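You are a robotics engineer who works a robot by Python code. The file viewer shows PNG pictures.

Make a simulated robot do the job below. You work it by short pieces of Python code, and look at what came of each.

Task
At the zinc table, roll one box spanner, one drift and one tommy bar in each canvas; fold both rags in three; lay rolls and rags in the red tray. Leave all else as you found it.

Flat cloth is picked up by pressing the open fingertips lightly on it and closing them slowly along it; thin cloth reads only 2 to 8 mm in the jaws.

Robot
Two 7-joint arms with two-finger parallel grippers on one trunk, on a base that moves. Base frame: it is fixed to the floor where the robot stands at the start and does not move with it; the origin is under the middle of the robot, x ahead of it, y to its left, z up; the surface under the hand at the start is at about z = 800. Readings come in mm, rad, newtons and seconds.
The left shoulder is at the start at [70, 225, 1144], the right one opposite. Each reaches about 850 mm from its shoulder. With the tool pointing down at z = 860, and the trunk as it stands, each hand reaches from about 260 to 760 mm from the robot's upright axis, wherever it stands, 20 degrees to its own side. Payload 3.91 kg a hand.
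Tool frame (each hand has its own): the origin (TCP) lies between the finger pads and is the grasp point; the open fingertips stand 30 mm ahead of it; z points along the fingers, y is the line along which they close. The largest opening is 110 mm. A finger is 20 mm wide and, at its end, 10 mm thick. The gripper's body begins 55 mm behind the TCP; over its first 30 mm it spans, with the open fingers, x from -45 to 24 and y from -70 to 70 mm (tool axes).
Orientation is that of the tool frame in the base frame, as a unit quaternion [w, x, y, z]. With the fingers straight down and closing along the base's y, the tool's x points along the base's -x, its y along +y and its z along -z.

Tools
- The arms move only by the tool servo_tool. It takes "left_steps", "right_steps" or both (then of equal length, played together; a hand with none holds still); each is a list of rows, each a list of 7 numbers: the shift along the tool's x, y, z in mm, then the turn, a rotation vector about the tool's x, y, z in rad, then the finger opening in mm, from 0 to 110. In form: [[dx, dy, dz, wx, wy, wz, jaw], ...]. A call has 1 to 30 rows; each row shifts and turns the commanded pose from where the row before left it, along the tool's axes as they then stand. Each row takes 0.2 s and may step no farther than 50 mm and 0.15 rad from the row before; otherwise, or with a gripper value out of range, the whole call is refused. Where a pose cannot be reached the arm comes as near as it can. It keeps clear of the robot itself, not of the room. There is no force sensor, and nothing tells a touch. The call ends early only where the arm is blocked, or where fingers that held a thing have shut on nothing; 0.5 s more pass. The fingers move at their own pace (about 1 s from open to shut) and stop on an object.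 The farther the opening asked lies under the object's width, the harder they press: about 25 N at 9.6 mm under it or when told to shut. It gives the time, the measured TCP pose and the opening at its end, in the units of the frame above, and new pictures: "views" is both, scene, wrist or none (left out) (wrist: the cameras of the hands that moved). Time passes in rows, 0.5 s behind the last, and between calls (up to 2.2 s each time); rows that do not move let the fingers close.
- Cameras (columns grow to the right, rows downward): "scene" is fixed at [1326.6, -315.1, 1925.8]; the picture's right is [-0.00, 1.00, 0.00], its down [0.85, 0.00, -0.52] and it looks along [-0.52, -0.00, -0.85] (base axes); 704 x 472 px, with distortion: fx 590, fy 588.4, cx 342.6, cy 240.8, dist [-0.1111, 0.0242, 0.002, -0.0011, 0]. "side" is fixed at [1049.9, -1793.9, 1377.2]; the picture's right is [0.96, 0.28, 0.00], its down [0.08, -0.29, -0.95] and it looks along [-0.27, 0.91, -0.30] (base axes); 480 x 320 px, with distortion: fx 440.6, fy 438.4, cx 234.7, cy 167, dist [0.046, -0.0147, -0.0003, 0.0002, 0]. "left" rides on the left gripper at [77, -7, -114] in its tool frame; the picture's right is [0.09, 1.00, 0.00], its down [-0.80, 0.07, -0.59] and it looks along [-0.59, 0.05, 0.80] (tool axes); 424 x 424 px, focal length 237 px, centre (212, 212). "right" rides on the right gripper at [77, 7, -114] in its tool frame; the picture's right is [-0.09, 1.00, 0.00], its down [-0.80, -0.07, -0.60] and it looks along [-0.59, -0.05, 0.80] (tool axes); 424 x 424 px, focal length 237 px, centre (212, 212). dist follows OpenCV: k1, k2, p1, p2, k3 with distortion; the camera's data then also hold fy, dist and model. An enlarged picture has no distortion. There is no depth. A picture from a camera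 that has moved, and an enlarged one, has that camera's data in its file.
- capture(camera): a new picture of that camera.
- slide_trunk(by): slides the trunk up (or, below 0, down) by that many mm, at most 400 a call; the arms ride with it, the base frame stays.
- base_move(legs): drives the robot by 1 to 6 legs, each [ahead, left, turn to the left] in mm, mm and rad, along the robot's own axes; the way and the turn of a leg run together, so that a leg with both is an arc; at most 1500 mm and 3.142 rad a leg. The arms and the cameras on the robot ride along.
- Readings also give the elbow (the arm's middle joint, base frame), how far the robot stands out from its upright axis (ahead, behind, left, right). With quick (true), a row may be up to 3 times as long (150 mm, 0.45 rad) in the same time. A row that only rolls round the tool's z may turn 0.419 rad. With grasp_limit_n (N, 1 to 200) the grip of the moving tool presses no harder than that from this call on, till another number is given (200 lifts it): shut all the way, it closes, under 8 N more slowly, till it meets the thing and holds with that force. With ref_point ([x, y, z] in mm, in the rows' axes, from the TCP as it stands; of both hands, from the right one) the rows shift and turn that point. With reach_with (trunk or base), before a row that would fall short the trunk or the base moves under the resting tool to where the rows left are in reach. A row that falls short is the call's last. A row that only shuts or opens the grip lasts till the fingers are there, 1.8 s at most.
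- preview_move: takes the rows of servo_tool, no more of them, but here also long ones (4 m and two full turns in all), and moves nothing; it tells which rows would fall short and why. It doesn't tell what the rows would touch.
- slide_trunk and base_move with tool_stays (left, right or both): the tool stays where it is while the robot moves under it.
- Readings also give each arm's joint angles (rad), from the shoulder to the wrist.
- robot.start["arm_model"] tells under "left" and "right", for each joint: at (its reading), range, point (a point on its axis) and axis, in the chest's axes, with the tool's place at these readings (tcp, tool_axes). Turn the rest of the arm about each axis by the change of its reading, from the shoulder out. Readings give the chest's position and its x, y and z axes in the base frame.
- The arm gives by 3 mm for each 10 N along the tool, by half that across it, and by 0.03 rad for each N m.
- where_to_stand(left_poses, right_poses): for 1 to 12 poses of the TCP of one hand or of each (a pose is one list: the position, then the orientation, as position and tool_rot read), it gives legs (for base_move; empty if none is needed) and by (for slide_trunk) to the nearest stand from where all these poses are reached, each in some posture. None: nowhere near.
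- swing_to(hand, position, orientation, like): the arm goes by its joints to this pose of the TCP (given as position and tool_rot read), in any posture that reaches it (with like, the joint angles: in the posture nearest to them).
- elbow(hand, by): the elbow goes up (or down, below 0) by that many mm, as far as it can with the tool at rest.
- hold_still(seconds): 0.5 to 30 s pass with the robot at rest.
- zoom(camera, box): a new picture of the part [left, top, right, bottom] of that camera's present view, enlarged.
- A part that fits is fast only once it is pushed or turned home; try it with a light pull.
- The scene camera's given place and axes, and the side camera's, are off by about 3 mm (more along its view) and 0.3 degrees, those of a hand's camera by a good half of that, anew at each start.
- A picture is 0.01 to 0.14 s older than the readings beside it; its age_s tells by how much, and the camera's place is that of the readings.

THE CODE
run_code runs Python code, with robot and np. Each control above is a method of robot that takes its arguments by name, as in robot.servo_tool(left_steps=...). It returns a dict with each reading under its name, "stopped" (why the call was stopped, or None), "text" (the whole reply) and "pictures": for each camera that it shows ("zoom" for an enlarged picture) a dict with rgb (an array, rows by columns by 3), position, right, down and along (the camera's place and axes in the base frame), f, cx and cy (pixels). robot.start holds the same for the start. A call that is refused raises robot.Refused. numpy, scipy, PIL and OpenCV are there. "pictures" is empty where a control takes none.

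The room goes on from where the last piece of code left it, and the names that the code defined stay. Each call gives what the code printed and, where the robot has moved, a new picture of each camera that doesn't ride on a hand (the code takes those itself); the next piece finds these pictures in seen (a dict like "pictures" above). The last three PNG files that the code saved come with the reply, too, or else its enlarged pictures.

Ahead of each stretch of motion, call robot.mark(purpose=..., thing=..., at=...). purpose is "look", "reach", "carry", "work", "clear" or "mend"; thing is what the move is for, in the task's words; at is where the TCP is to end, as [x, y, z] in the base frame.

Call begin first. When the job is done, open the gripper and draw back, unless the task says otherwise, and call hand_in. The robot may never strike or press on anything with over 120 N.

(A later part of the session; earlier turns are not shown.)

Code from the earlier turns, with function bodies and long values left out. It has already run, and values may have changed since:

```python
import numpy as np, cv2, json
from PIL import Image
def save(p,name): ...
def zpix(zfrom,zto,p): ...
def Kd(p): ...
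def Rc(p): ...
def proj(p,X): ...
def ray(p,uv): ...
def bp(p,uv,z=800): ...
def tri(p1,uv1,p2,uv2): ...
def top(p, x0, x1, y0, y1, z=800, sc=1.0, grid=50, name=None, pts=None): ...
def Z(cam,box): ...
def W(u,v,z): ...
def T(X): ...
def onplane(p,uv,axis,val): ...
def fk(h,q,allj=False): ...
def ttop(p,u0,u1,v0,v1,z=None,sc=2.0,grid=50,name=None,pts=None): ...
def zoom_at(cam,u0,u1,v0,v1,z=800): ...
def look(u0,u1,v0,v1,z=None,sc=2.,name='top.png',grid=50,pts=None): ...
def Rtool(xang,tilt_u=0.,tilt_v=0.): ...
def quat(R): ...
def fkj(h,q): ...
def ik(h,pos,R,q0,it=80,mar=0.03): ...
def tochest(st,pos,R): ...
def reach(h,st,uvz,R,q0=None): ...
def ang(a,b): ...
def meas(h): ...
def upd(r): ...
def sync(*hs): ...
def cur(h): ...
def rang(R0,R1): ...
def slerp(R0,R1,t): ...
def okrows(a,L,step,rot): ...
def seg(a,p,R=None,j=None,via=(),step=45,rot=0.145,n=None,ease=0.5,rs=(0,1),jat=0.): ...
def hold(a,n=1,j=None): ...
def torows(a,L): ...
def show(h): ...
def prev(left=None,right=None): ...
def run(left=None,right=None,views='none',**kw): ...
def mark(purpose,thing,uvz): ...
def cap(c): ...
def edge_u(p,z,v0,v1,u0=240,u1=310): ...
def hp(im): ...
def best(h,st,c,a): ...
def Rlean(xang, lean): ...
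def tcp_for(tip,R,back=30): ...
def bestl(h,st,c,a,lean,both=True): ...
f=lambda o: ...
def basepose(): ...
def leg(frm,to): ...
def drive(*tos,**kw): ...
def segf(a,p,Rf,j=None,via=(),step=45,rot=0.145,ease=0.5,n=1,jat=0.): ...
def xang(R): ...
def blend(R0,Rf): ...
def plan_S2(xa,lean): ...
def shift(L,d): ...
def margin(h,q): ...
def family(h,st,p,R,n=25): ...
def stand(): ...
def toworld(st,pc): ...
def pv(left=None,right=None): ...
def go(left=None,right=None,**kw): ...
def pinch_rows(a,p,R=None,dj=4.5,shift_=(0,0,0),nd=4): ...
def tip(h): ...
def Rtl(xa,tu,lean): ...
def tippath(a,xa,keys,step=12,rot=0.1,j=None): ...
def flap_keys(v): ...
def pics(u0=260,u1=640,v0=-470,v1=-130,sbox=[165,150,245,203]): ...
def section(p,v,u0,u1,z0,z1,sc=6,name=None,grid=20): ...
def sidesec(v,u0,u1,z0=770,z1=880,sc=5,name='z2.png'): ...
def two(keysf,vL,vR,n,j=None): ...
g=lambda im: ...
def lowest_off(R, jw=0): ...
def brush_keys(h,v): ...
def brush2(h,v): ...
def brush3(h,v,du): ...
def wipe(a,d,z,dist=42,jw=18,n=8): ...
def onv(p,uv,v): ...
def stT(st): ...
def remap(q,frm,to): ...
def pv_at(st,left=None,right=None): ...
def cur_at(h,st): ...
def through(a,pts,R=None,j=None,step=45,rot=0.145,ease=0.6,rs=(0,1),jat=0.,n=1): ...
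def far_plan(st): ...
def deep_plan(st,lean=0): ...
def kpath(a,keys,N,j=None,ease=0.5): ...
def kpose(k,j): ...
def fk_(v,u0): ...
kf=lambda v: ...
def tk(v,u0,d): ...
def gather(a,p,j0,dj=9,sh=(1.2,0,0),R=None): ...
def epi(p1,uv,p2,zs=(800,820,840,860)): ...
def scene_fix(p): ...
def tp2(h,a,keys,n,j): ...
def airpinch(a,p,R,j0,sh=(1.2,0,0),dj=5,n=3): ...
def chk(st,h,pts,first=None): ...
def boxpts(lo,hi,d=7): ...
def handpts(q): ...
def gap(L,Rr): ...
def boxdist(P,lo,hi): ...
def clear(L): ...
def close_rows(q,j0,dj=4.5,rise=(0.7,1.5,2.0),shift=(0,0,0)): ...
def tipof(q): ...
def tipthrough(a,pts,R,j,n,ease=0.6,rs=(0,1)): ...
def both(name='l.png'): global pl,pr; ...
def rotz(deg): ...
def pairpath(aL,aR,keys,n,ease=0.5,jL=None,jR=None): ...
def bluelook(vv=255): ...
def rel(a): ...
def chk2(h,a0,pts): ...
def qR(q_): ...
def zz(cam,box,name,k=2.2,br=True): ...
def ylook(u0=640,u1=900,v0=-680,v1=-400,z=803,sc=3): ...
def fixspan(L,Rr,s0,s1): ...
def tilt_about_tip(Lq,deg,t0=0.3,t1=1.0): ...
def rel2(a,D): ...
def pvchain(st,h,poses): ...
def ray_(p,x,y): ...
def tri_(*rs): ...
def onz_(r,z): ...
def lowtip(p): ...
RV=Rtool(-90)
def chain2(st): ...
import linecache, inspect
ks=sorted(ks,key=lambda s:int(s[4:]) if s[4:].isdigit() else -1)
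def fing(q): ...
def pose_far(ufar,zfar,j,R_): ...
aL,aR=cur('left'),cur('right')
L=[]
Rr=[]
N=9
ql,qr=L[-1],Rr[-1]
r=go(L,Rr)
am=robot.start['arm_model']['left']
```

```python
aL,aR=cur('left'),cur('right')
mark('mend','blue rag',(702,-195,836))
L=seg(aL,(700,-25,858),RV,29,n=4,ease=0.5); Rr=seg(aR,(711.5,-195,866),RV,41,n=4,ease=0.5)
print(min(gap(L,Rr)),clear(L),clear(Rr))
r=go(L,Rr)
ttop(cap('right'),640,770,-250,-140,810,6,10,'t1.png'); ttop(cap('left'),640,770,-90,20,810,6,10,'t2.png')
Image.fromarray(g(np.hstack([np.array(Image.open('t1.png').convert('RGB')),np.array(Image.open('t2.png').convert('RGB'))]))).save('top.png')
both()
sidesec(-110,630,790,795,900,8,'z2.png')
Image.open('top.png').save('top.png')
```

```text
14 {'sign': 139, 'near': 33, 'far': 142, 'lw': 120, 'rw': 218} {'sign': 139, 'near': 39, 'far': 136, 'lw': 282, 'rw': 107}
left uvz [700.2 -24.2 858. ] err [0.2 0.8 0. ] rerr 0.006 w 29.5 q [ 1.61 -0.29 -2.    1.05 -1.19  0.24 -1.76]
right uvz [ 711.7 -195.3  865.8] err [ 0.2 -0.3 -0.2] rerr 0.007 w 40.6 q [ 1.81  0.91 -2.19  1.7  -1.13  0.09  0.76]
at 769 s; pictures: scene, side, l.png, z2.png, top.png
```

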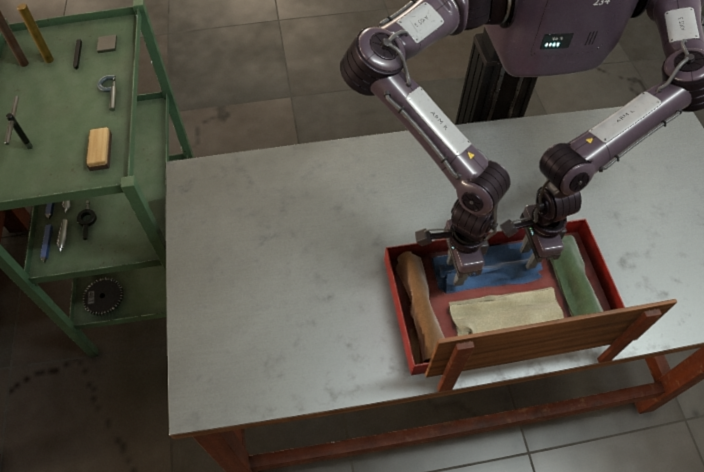

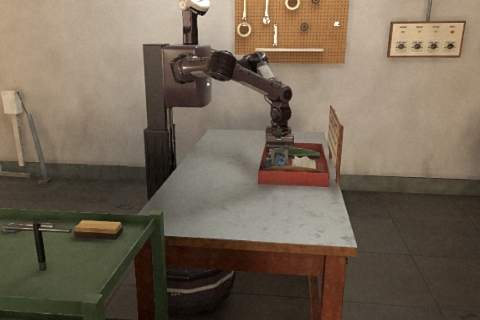

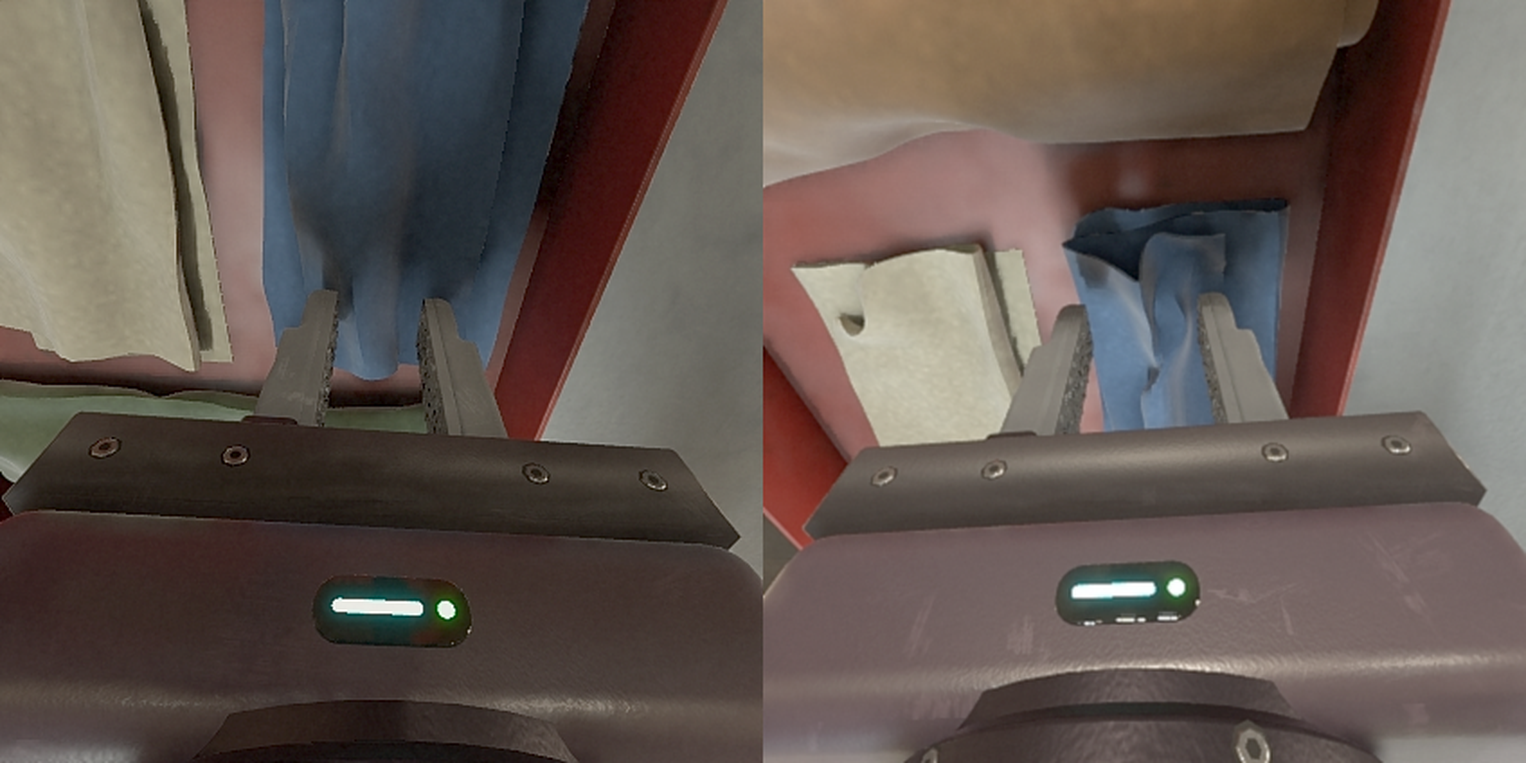

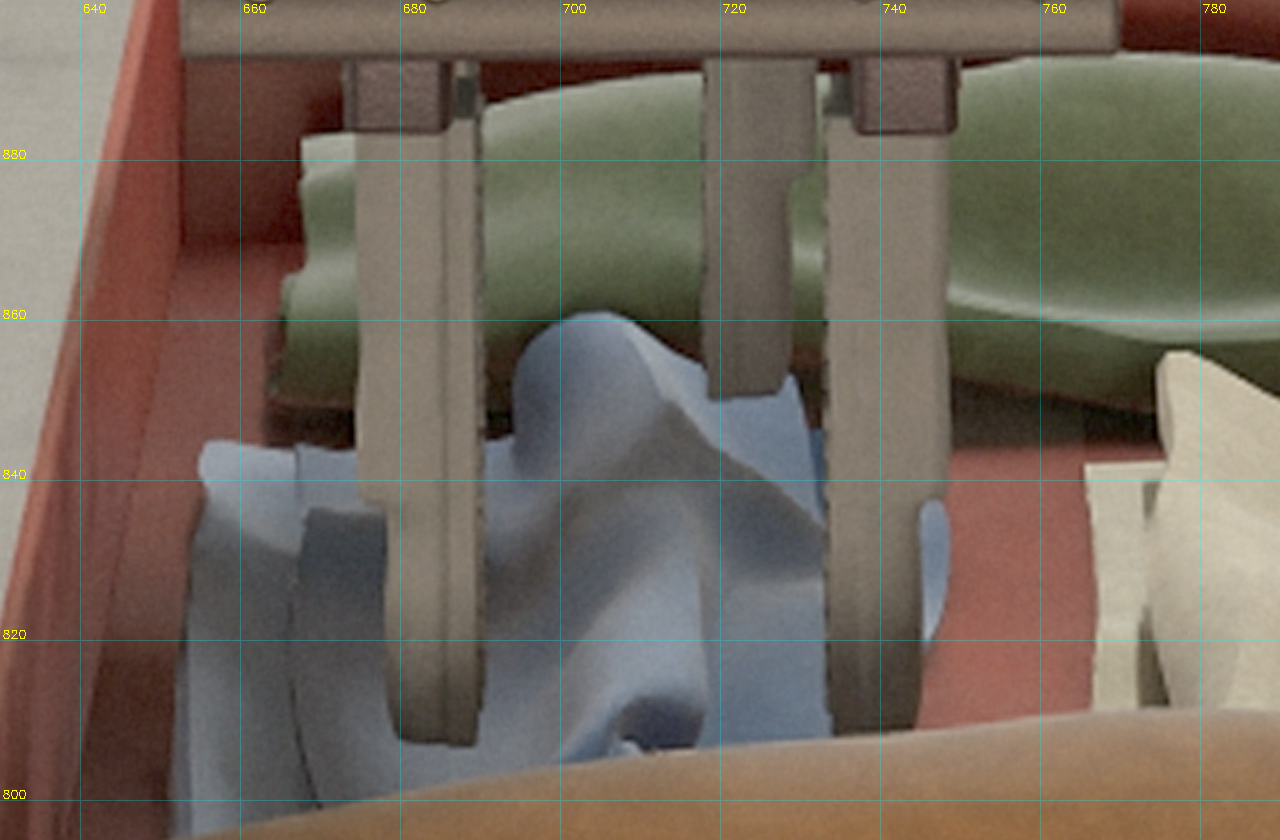

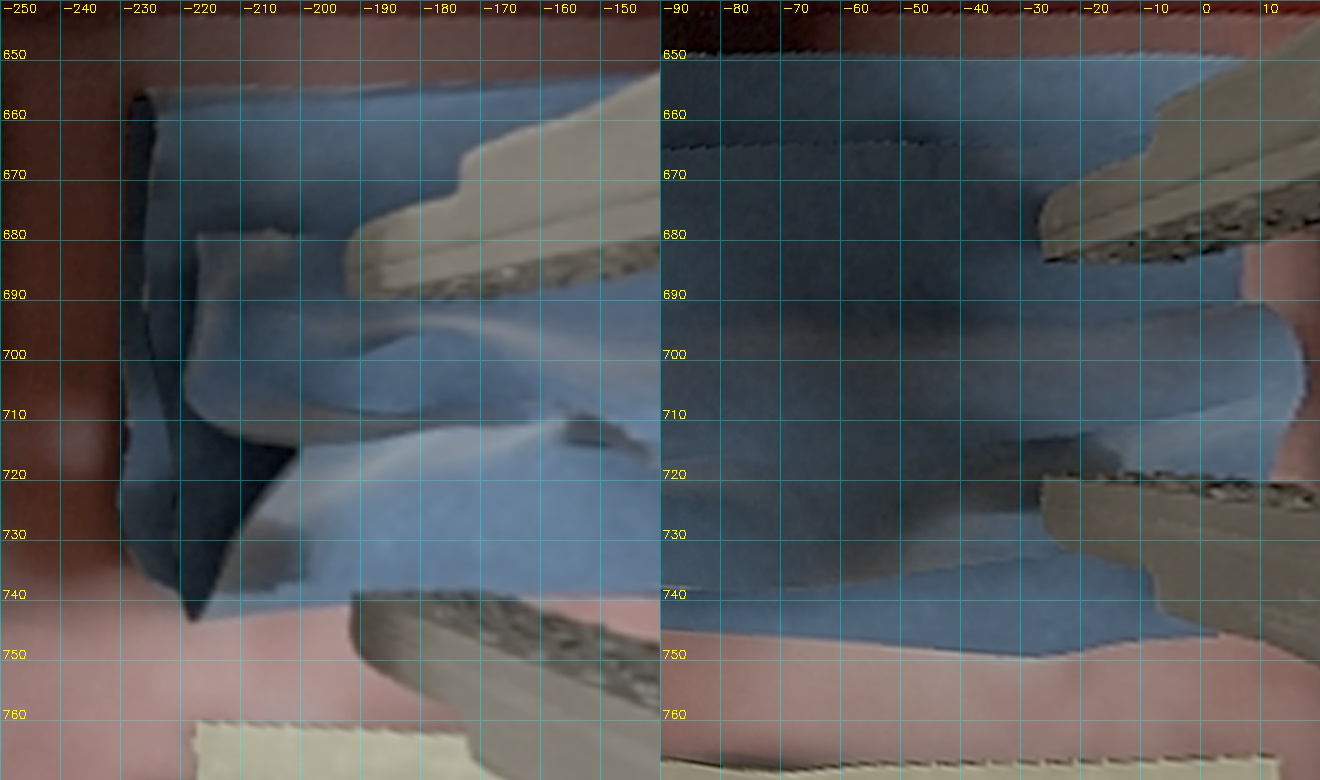

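```python
aL,aR=cur('left'),cur('right')
L=seg(aL,(701.5,-25.5,836.4),RV,29,n=4,ease=0.8); Rr=seg(aR,(711.5,-196,836.4),RV,41,n=4,ease=0.8)
L+=hold(L[-1],1); Rr+=hold(Rr[-1],1)
ql,qr=L[-1],Rr[-1]
N=5
for i in range(1,N+1):
    t=i/N; ts=max(0,(i-0.5)/N)
    L.append((ql[0]+[6*ts,0,0],RV,29+16.5*t)); Rr.append((qr[0]+[-8.5*ts,0,0],RV,41+24.*t))
L.append((ql[0]+[6,0,0],RV,45.5)); Rr.append((qr[0]+[-8.5,0,0],RV,65.))
ql,qr=L[-1],Rr[-1]
for dz in (0,5,18,40,62):
    L.append((ql[0]+[0,0,dz],ql[1],ql[2])); Rr.append((qr[0]+[0,0,dz],qr[1],qr[2]))
print(min(gap(L,Rr)),clear(L),clear(Rr))
r=go(L,Rr)
both()
ylook(620,800,-260,60,z=808,sc=4)
sidesec(-110,630,790,795,900,8,'z2.png')
```

```text
20 {'sign': 147, 'near': 32, 'far': 129, 'lw': 112, 'rw': 209} {'sign': 143, 'near': 18, 'far': 125, 'lw': 280, 'rw': 78}
left uvz [708.3 -24.8 898.2] err [ 0.8  0.7 -0.2] rerr 0.002 w 45.8 q [ 1.69 -0.28 -1.96  1.05 -1.25  0.3  -1.77]
right uvz [ 703.1 -196.9  898.6] err [ 0.1 -0.9  0.2] rerr 0.005 w 65.0 q [ 1.87  0.96 -2.13  1.77 -1.22  0.1   0.77]
at 773 s; pictures: scene, side, l.png, top.png, z2.png
```

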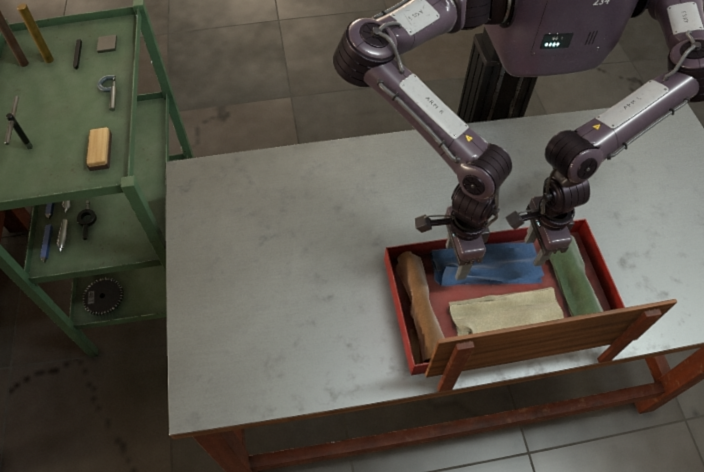

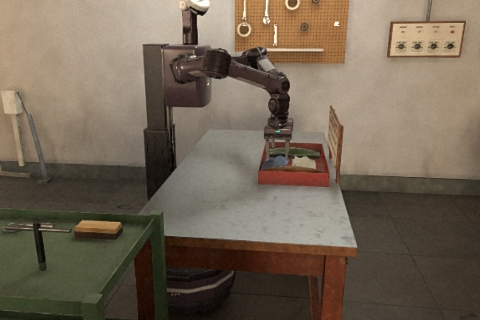

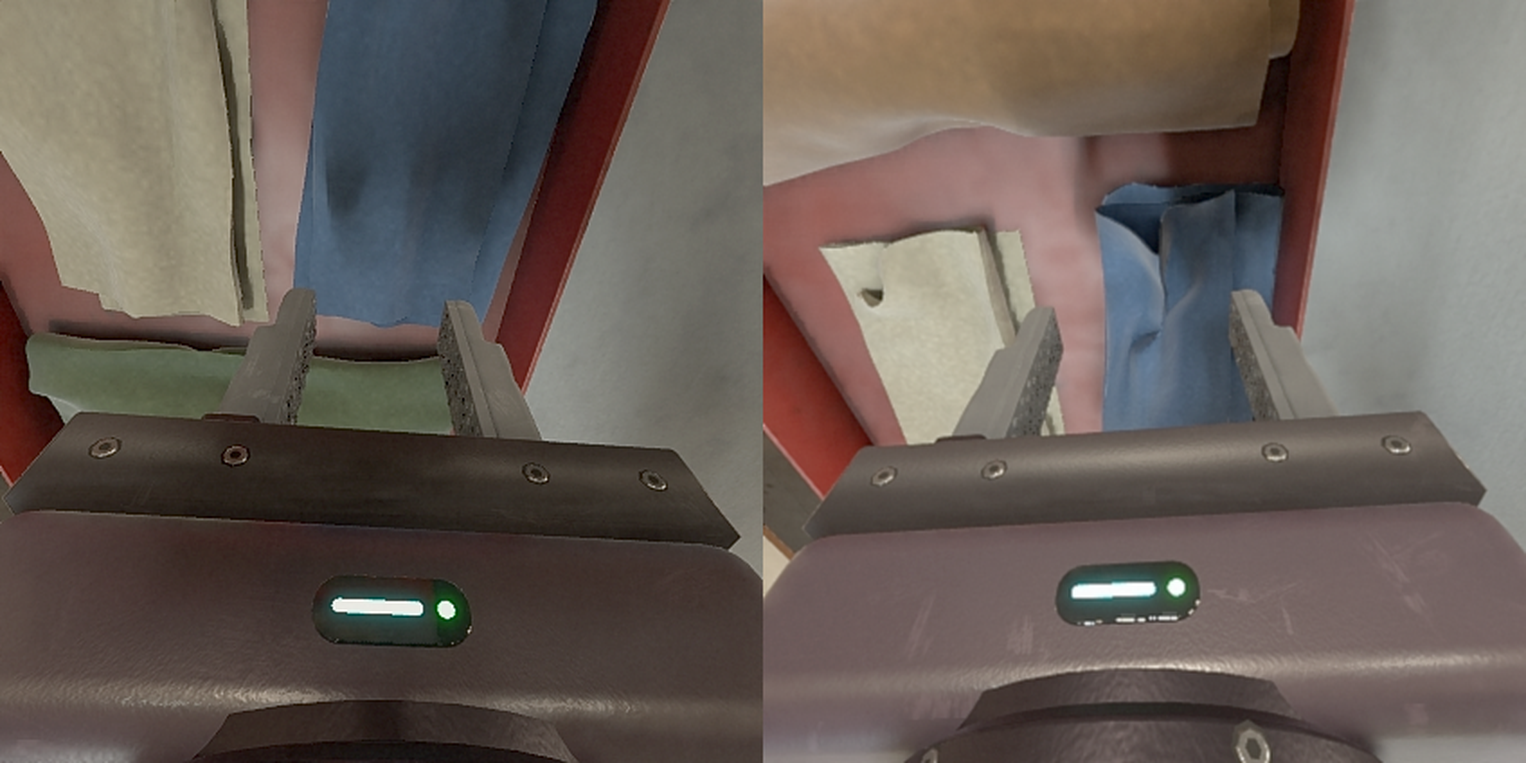

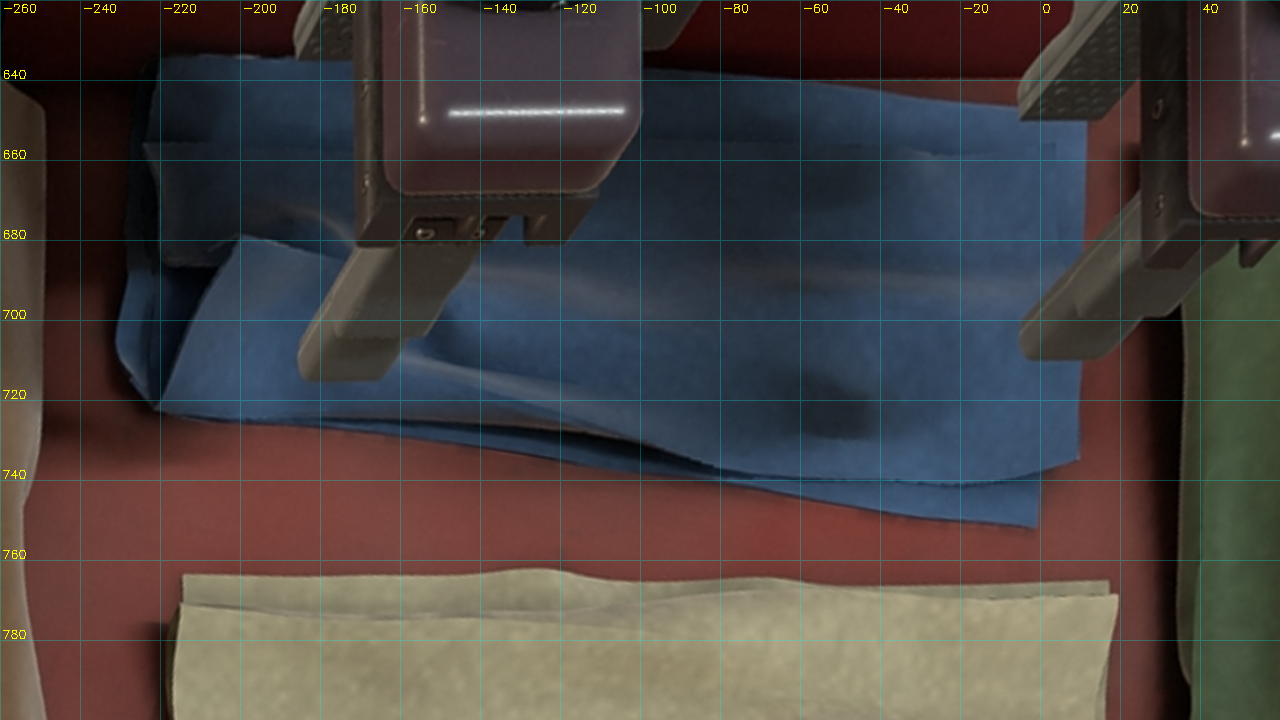

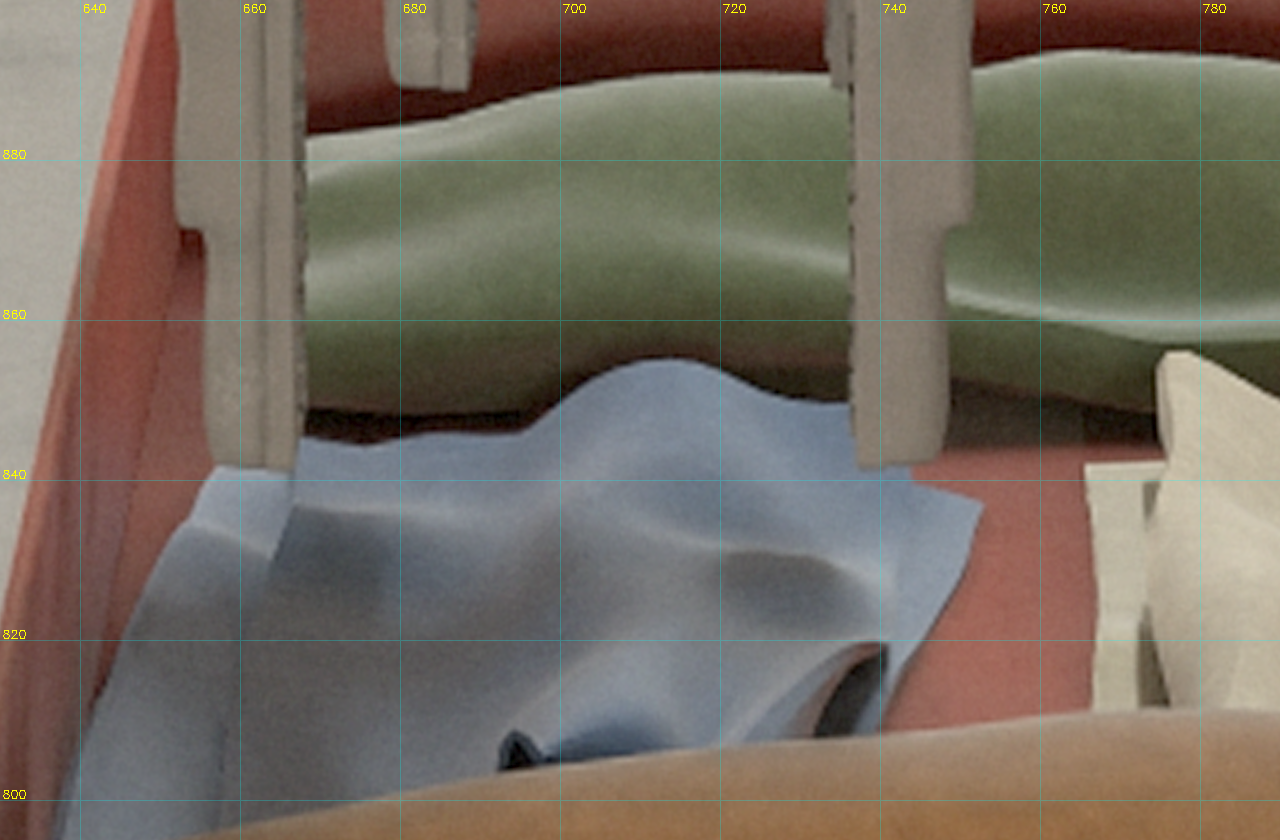

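```python
zr=zz('right',[170,85,300,215],'z1.png',k=2.4)
zz('scene',[425,240,485,295],'z3.png',k=2.0)
ttop(cap('right'),620,770,-250,-110,812,6.5,10,'t1.png'); Image.fromarray(g(np.array(Image.open('t1.png').convert('RGB')))).save('top.png')
```

```text
at 773 s; pictures: z3.png, t1.png, top.png
```

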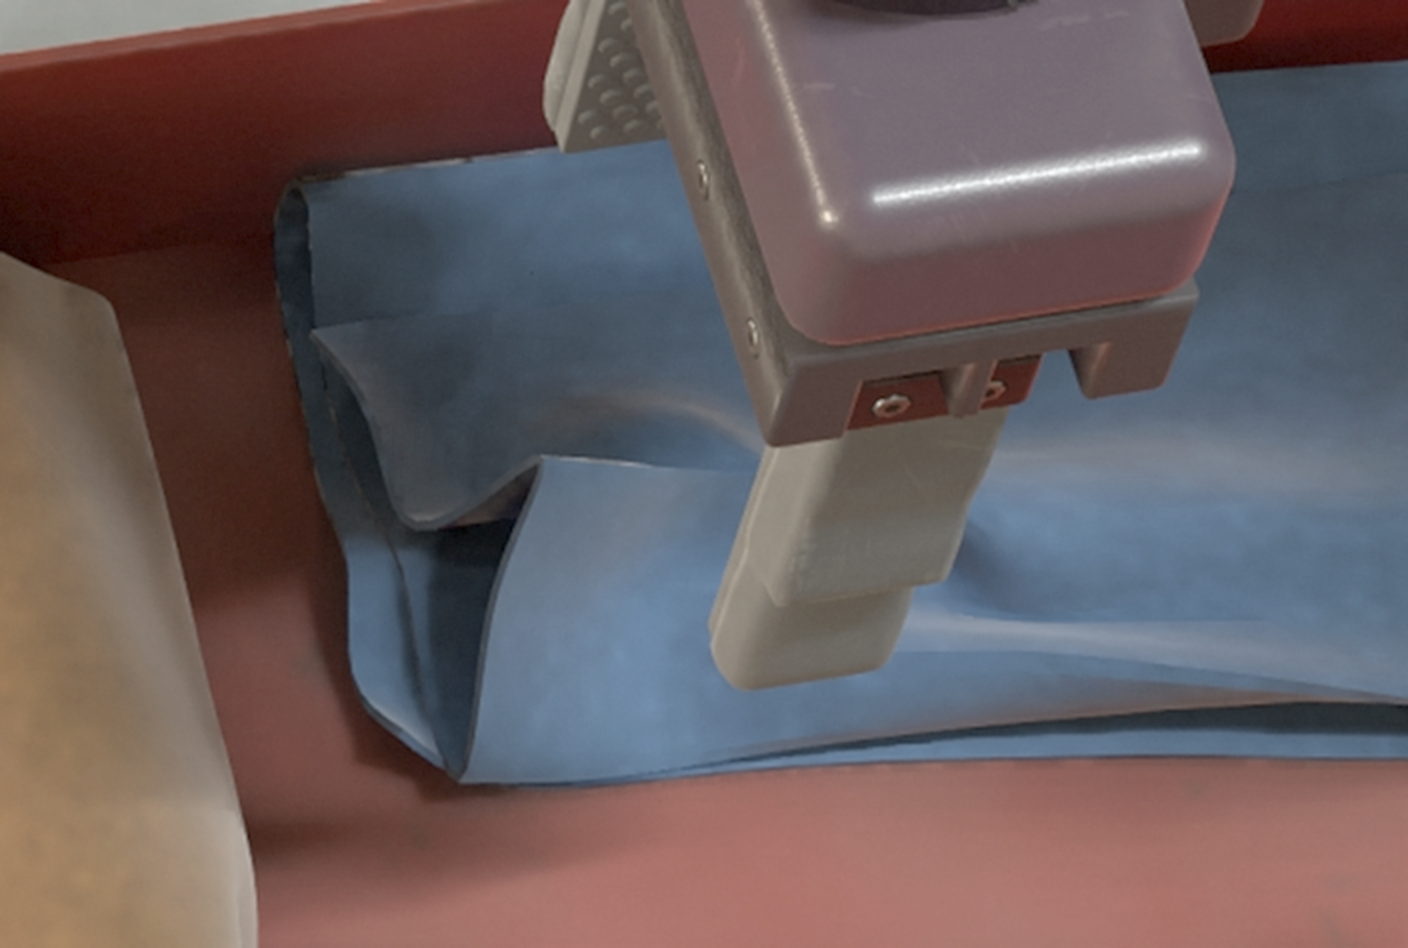

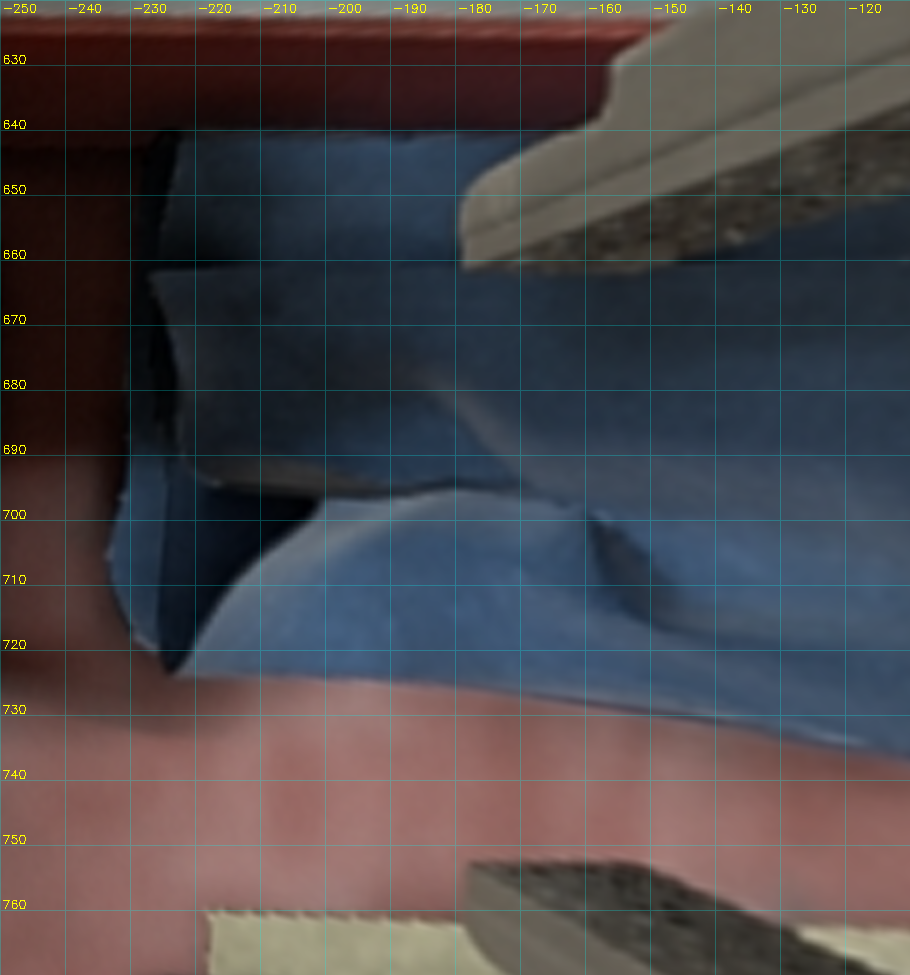

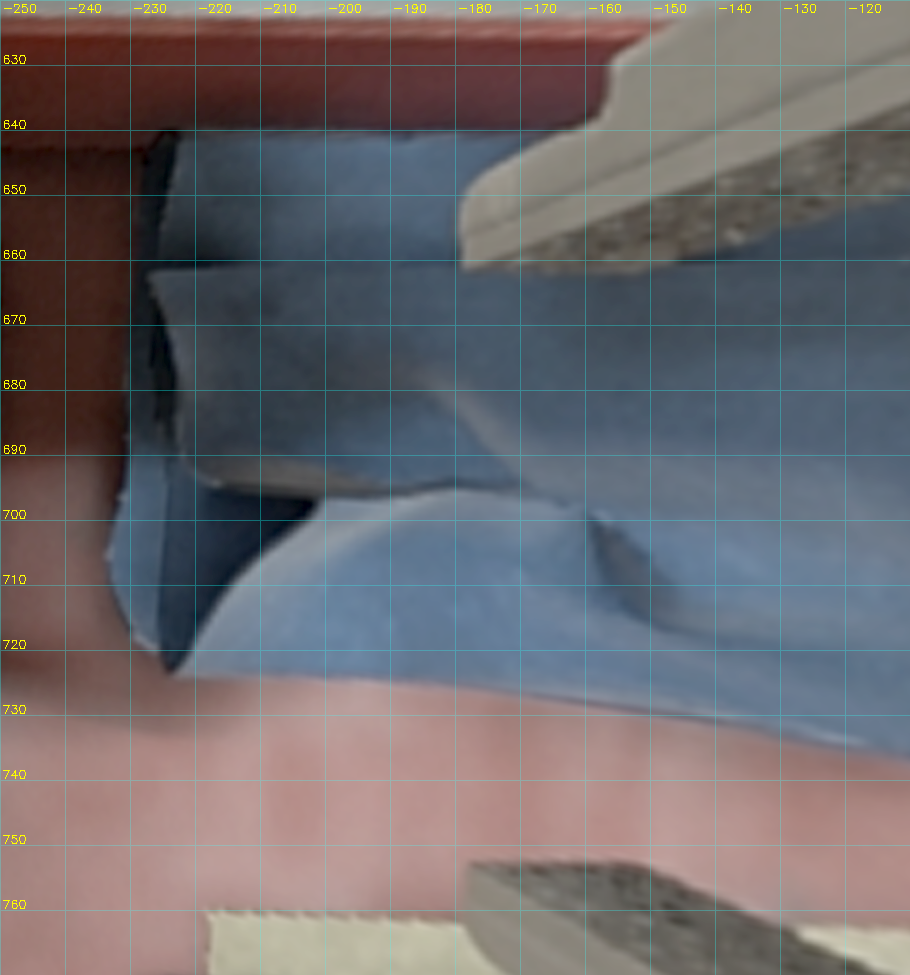

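```python
aL,aR=cur('left'),cur('right')
mark('mend','blue rag',(705,-203,835))
Rr=seg(aR,(692,-203,835.2),RV,29,via=[(692,-203,885)],n=8,ease=0.8)
Rr+=hold(Rr[-1],1)
qr=Rr[-1]; N=6
for i in range(1,N+1):
    t=i/N; ts=max(0,(i-0.5)/N)
    Rr.append((qr[0]+[14.5*ts,0,0],RV,29+27.*t))
Rr.append((qr[0]+[14.5,0,0],RV,56.))
qr=Rr[-1]
for dz in (0,6,19,41,63):
    Rr.append((qr[0]+[0,0,dz],qr[1],qr[2]))
print(min(gap([aL],Rr)),clear(Rr),[ (q[0].round().tolist(),round(q[2])) for q in Rr[:8]])
r=go(None,Rr)
both()
ylook(620,800,-260,60,z=808,sc=4)
zz('scene',[425,240,485,295],'z3.png',k=2.0)
```

```text
21 {'sign': 148, 'near': 24, 'far': 129, 'lw': 286, 'rw': 75} [([701.0, -197.0, 895.0], 29), ([698.0, -199.0, 889.0], 29), ([695.0, -201.0, 879.0], 29), ([694.0, -202.0, 868.0], 29), ([693.0, -203.0, 857.0], 29), ([692.0, -203.0, 847.0], 29), ([692.0, -203.0, 839.0], 29), ([692.0, -203.0, 835.0], 29)]
right uvz [ 705.9 -203.6  897.7] err [-0.6 -0.6 -0.5] rerr 0.005 w 55.9 q [ 1.87  0.97 -2.15  1.75 -1.22  0.11  0.74]
at 778 s; pictures: scene, side, l.png, top.png, z3.png
```

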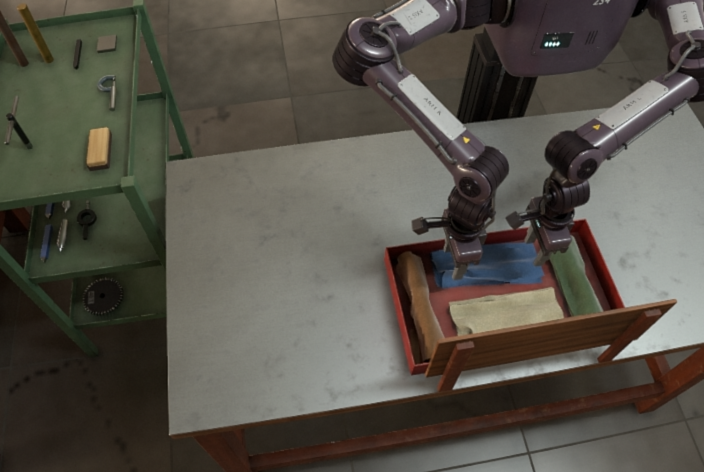

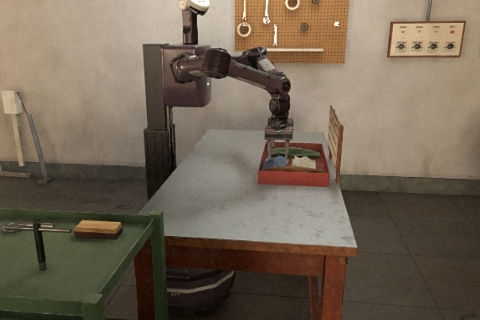

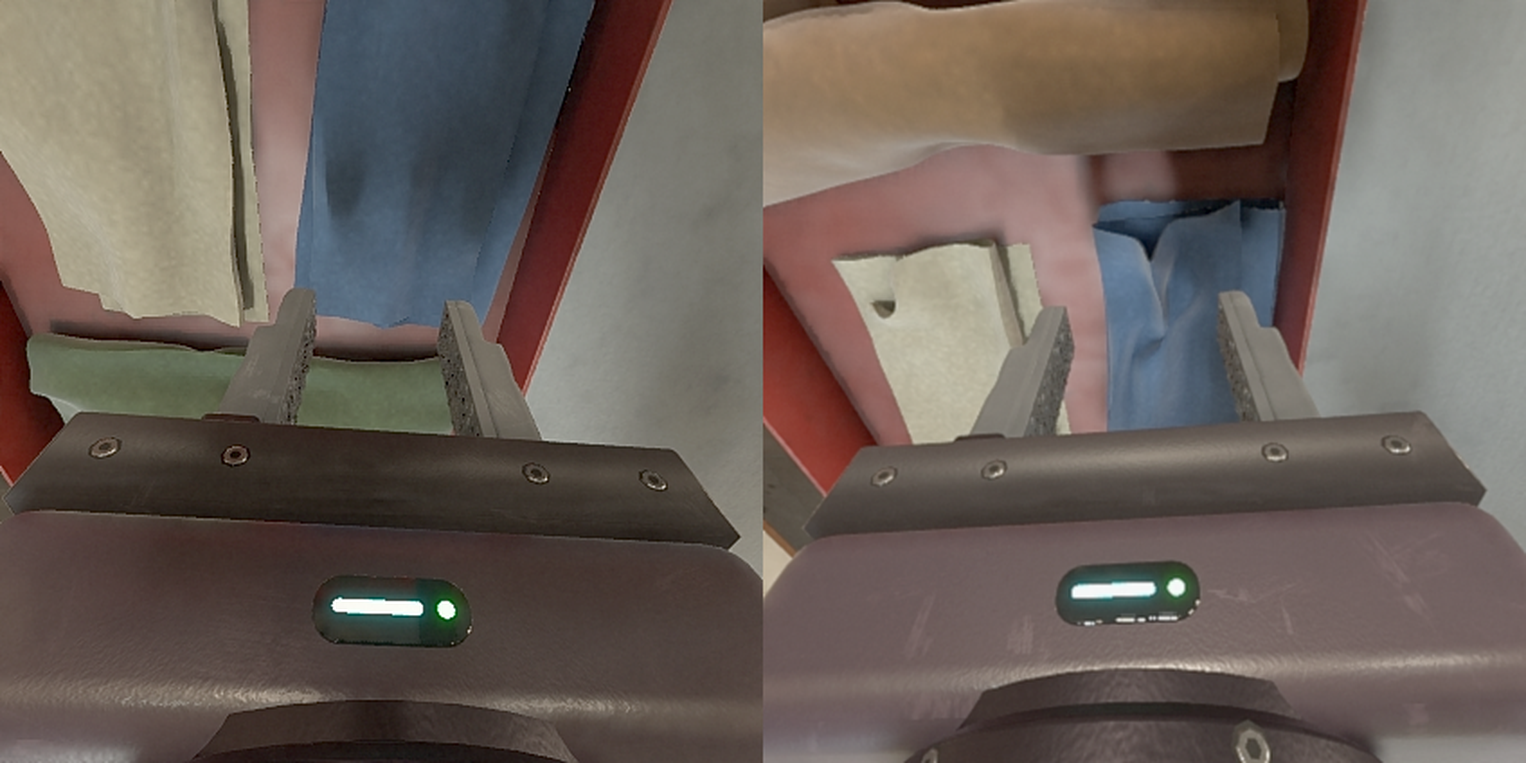

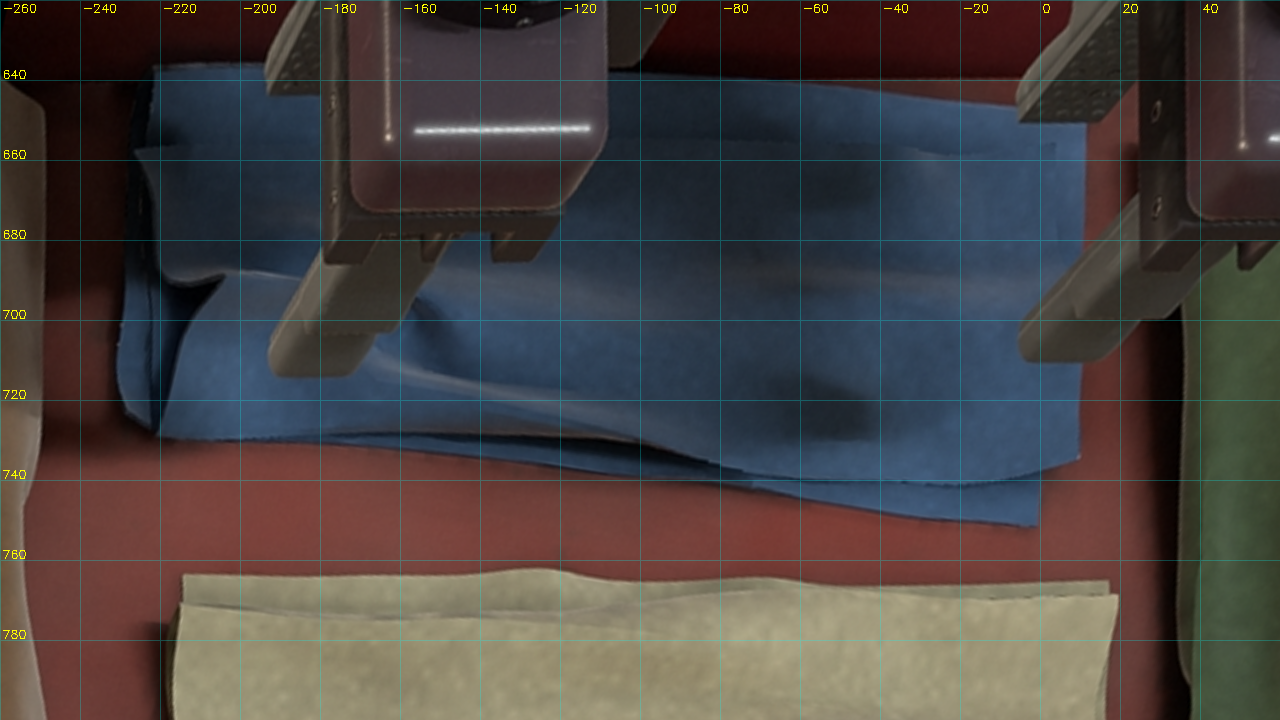

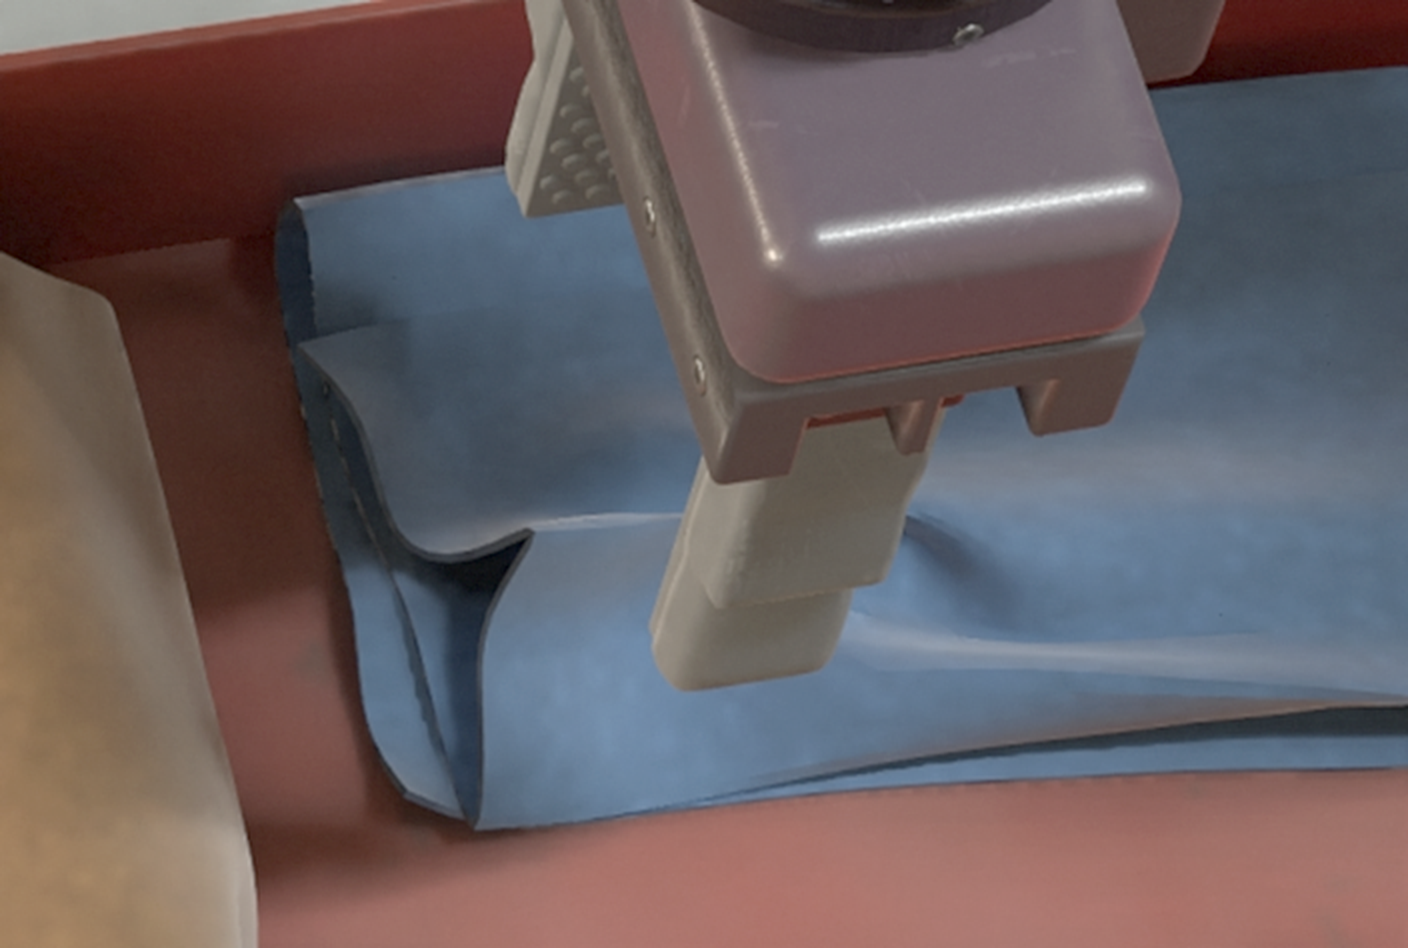

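```python
ttop(cap('right'),620,770,-250,-110,812,6.5,10,'t1.png'); Image.fromarray(g(np.array(Image.open('t1.png').convert('RGB')))).save('top.png')
zr=zz('right',[170,95,300,225],'z1.png',k=2.4)
print(T(zr['position']) if zr is not None else None, T(cap('scene')['position']), T(cap('right')['position']))
sidesec(-190,630,790,795,900,8,'z2.png')
```

```text
[ 699.04119565 -280.92827693 1011.2       ] [1258.40717531 -524.94471245 1925.8       ] [ 699.04119565 -280.92827693 1011.2       ]
at 778 s; pictures: top.png, z1.png, z2.png
```

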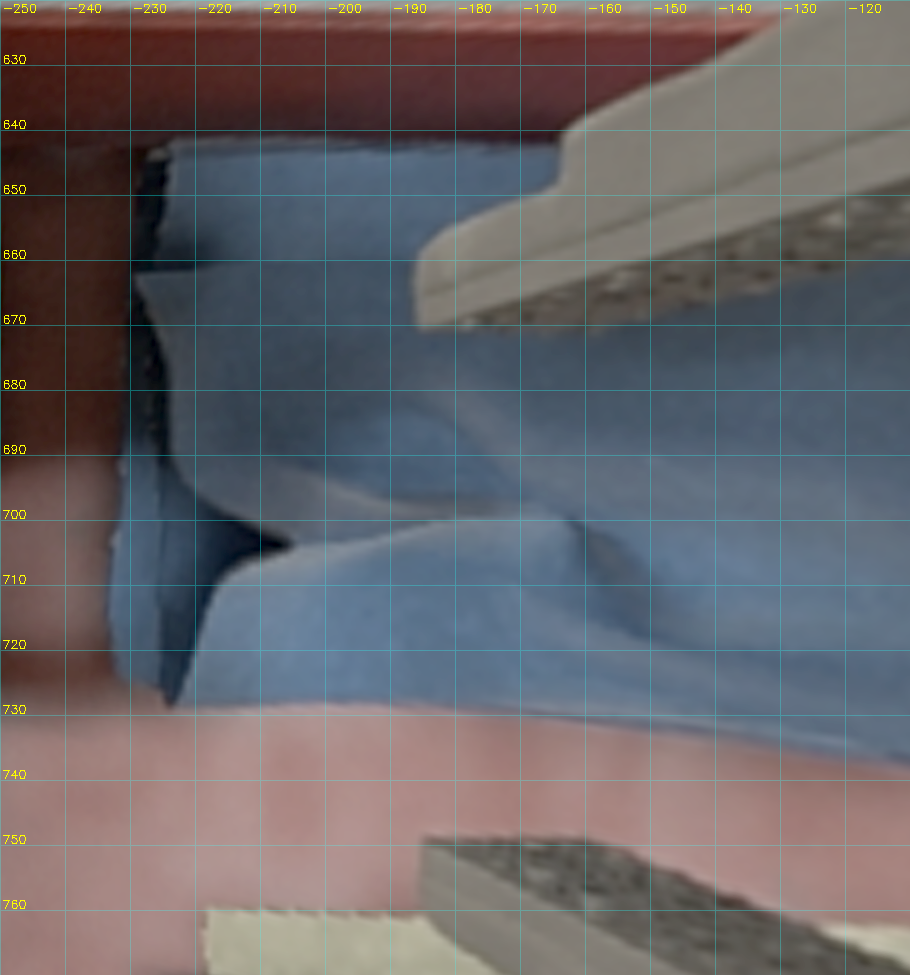

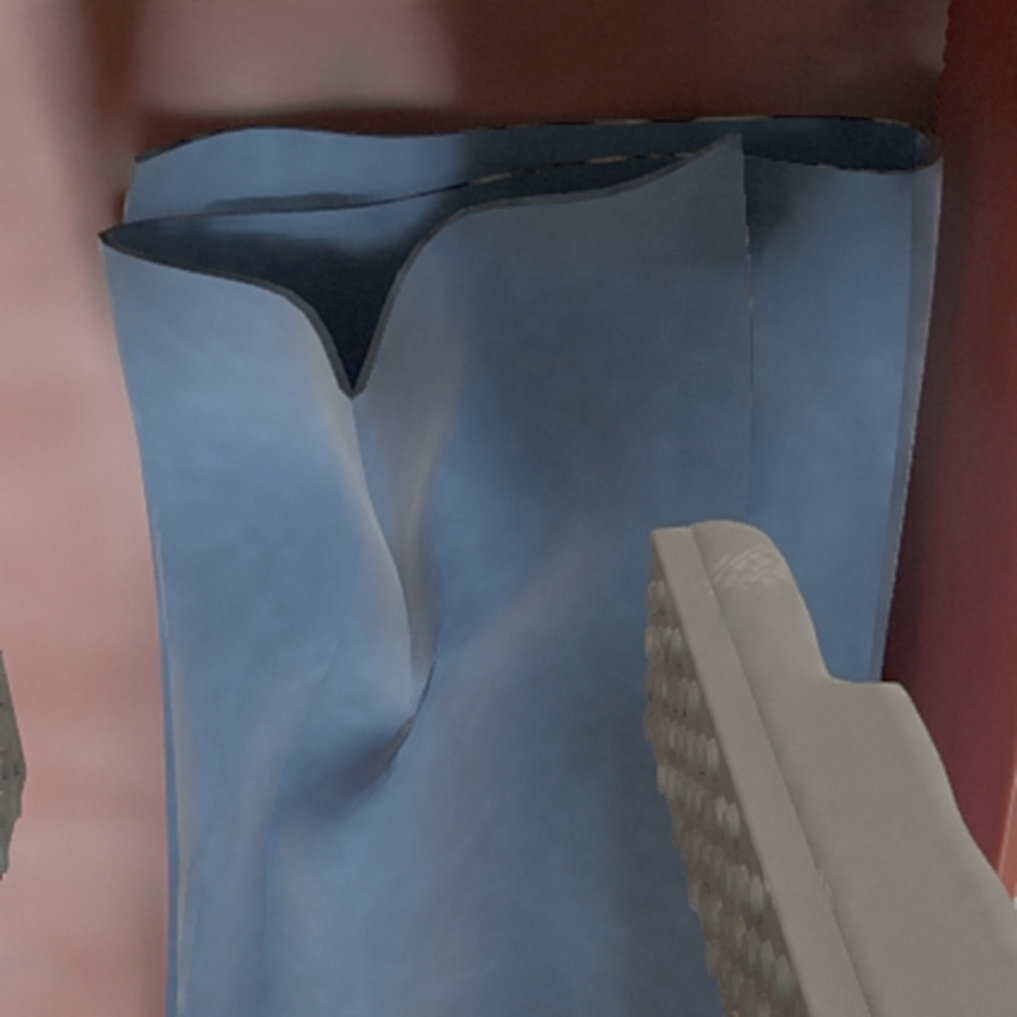

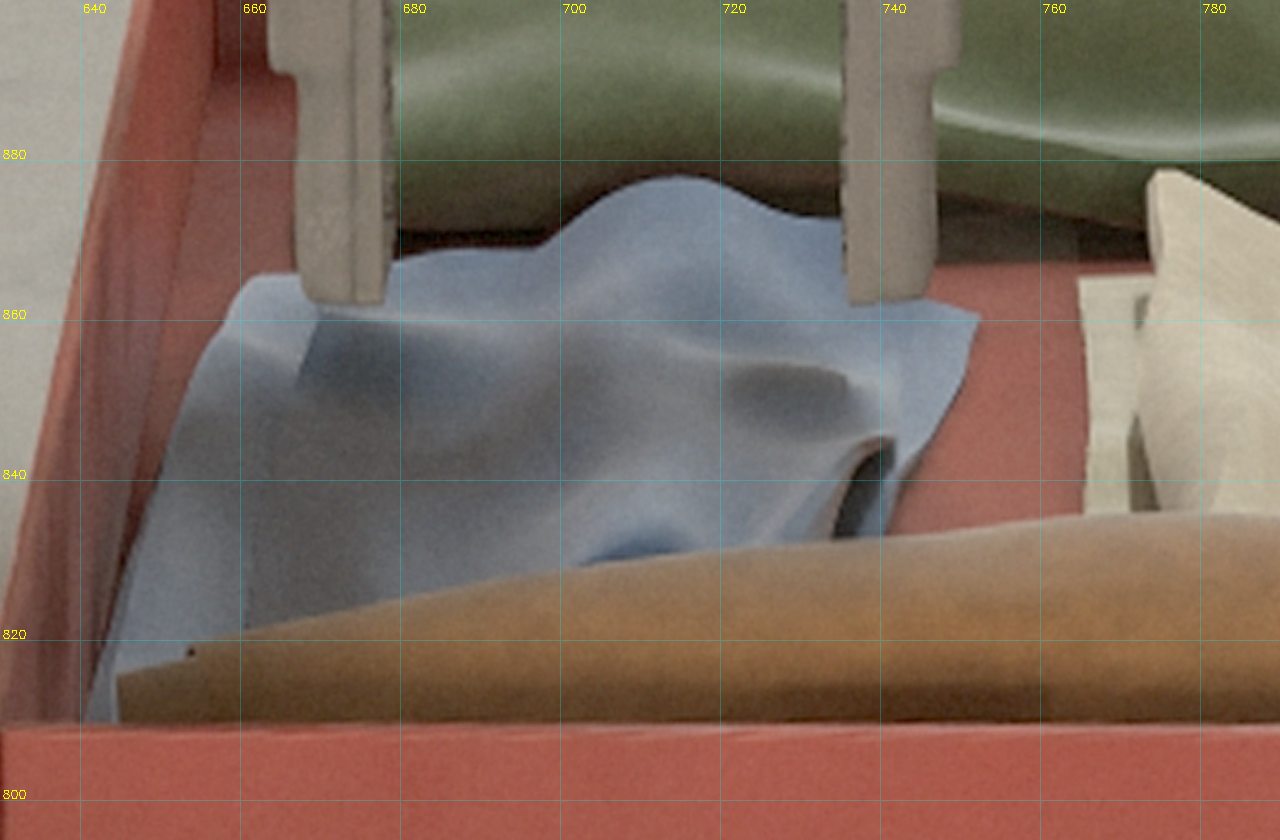

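```python
aL,aR=cur('left'),cur('right')
L=seg(aL,(535,75,1010),RV,110,via=[(690,-10,985)],n=10,ease=0.8,jat=0.25); Rr=seg(aR,(535,-170,1010),RV,110,via=[(690,-200,985)],n=10,ease=0.8,jat=0.25)
print(min(gap(L,Rr)),clear(L),clear(Rr),pv(L,Rr))
mark('clear','blue rag',Rr[-1][0])
r=go(L,Rr)
zz('scene',[380,200,640,390],'z1.png',k=1.9)
zz('side',[245,125,345,200],'z2.png',k=2.2)
both()
```

```text
29 {'sign': 149, 'near': 36, 'far': 161, 'lw': 131, 'rw': 245} {'sign': 150, 'near': 31, 'far': 157, 'lw': 303, 'rw': 115} every row is in reach
left uvz [ 535.    76.1 1009.4] err [-0.   1.1 -0.6] rerr 0.004 w 109.6 q [ 2.08  0.14 -1.77  2.11 -1.2   0.36 -1.15]
right uvz [ 534.3 -171.2 1008.8] err [-0.7 -1.2 -1.2] rerr 0.004 w 110.0 q [ 2.64  1.28 -2.44  2.5  -1.46  0.29  1.11]
at 780 s; pictures: scene, side, z1.png, z2.png, l.png
```

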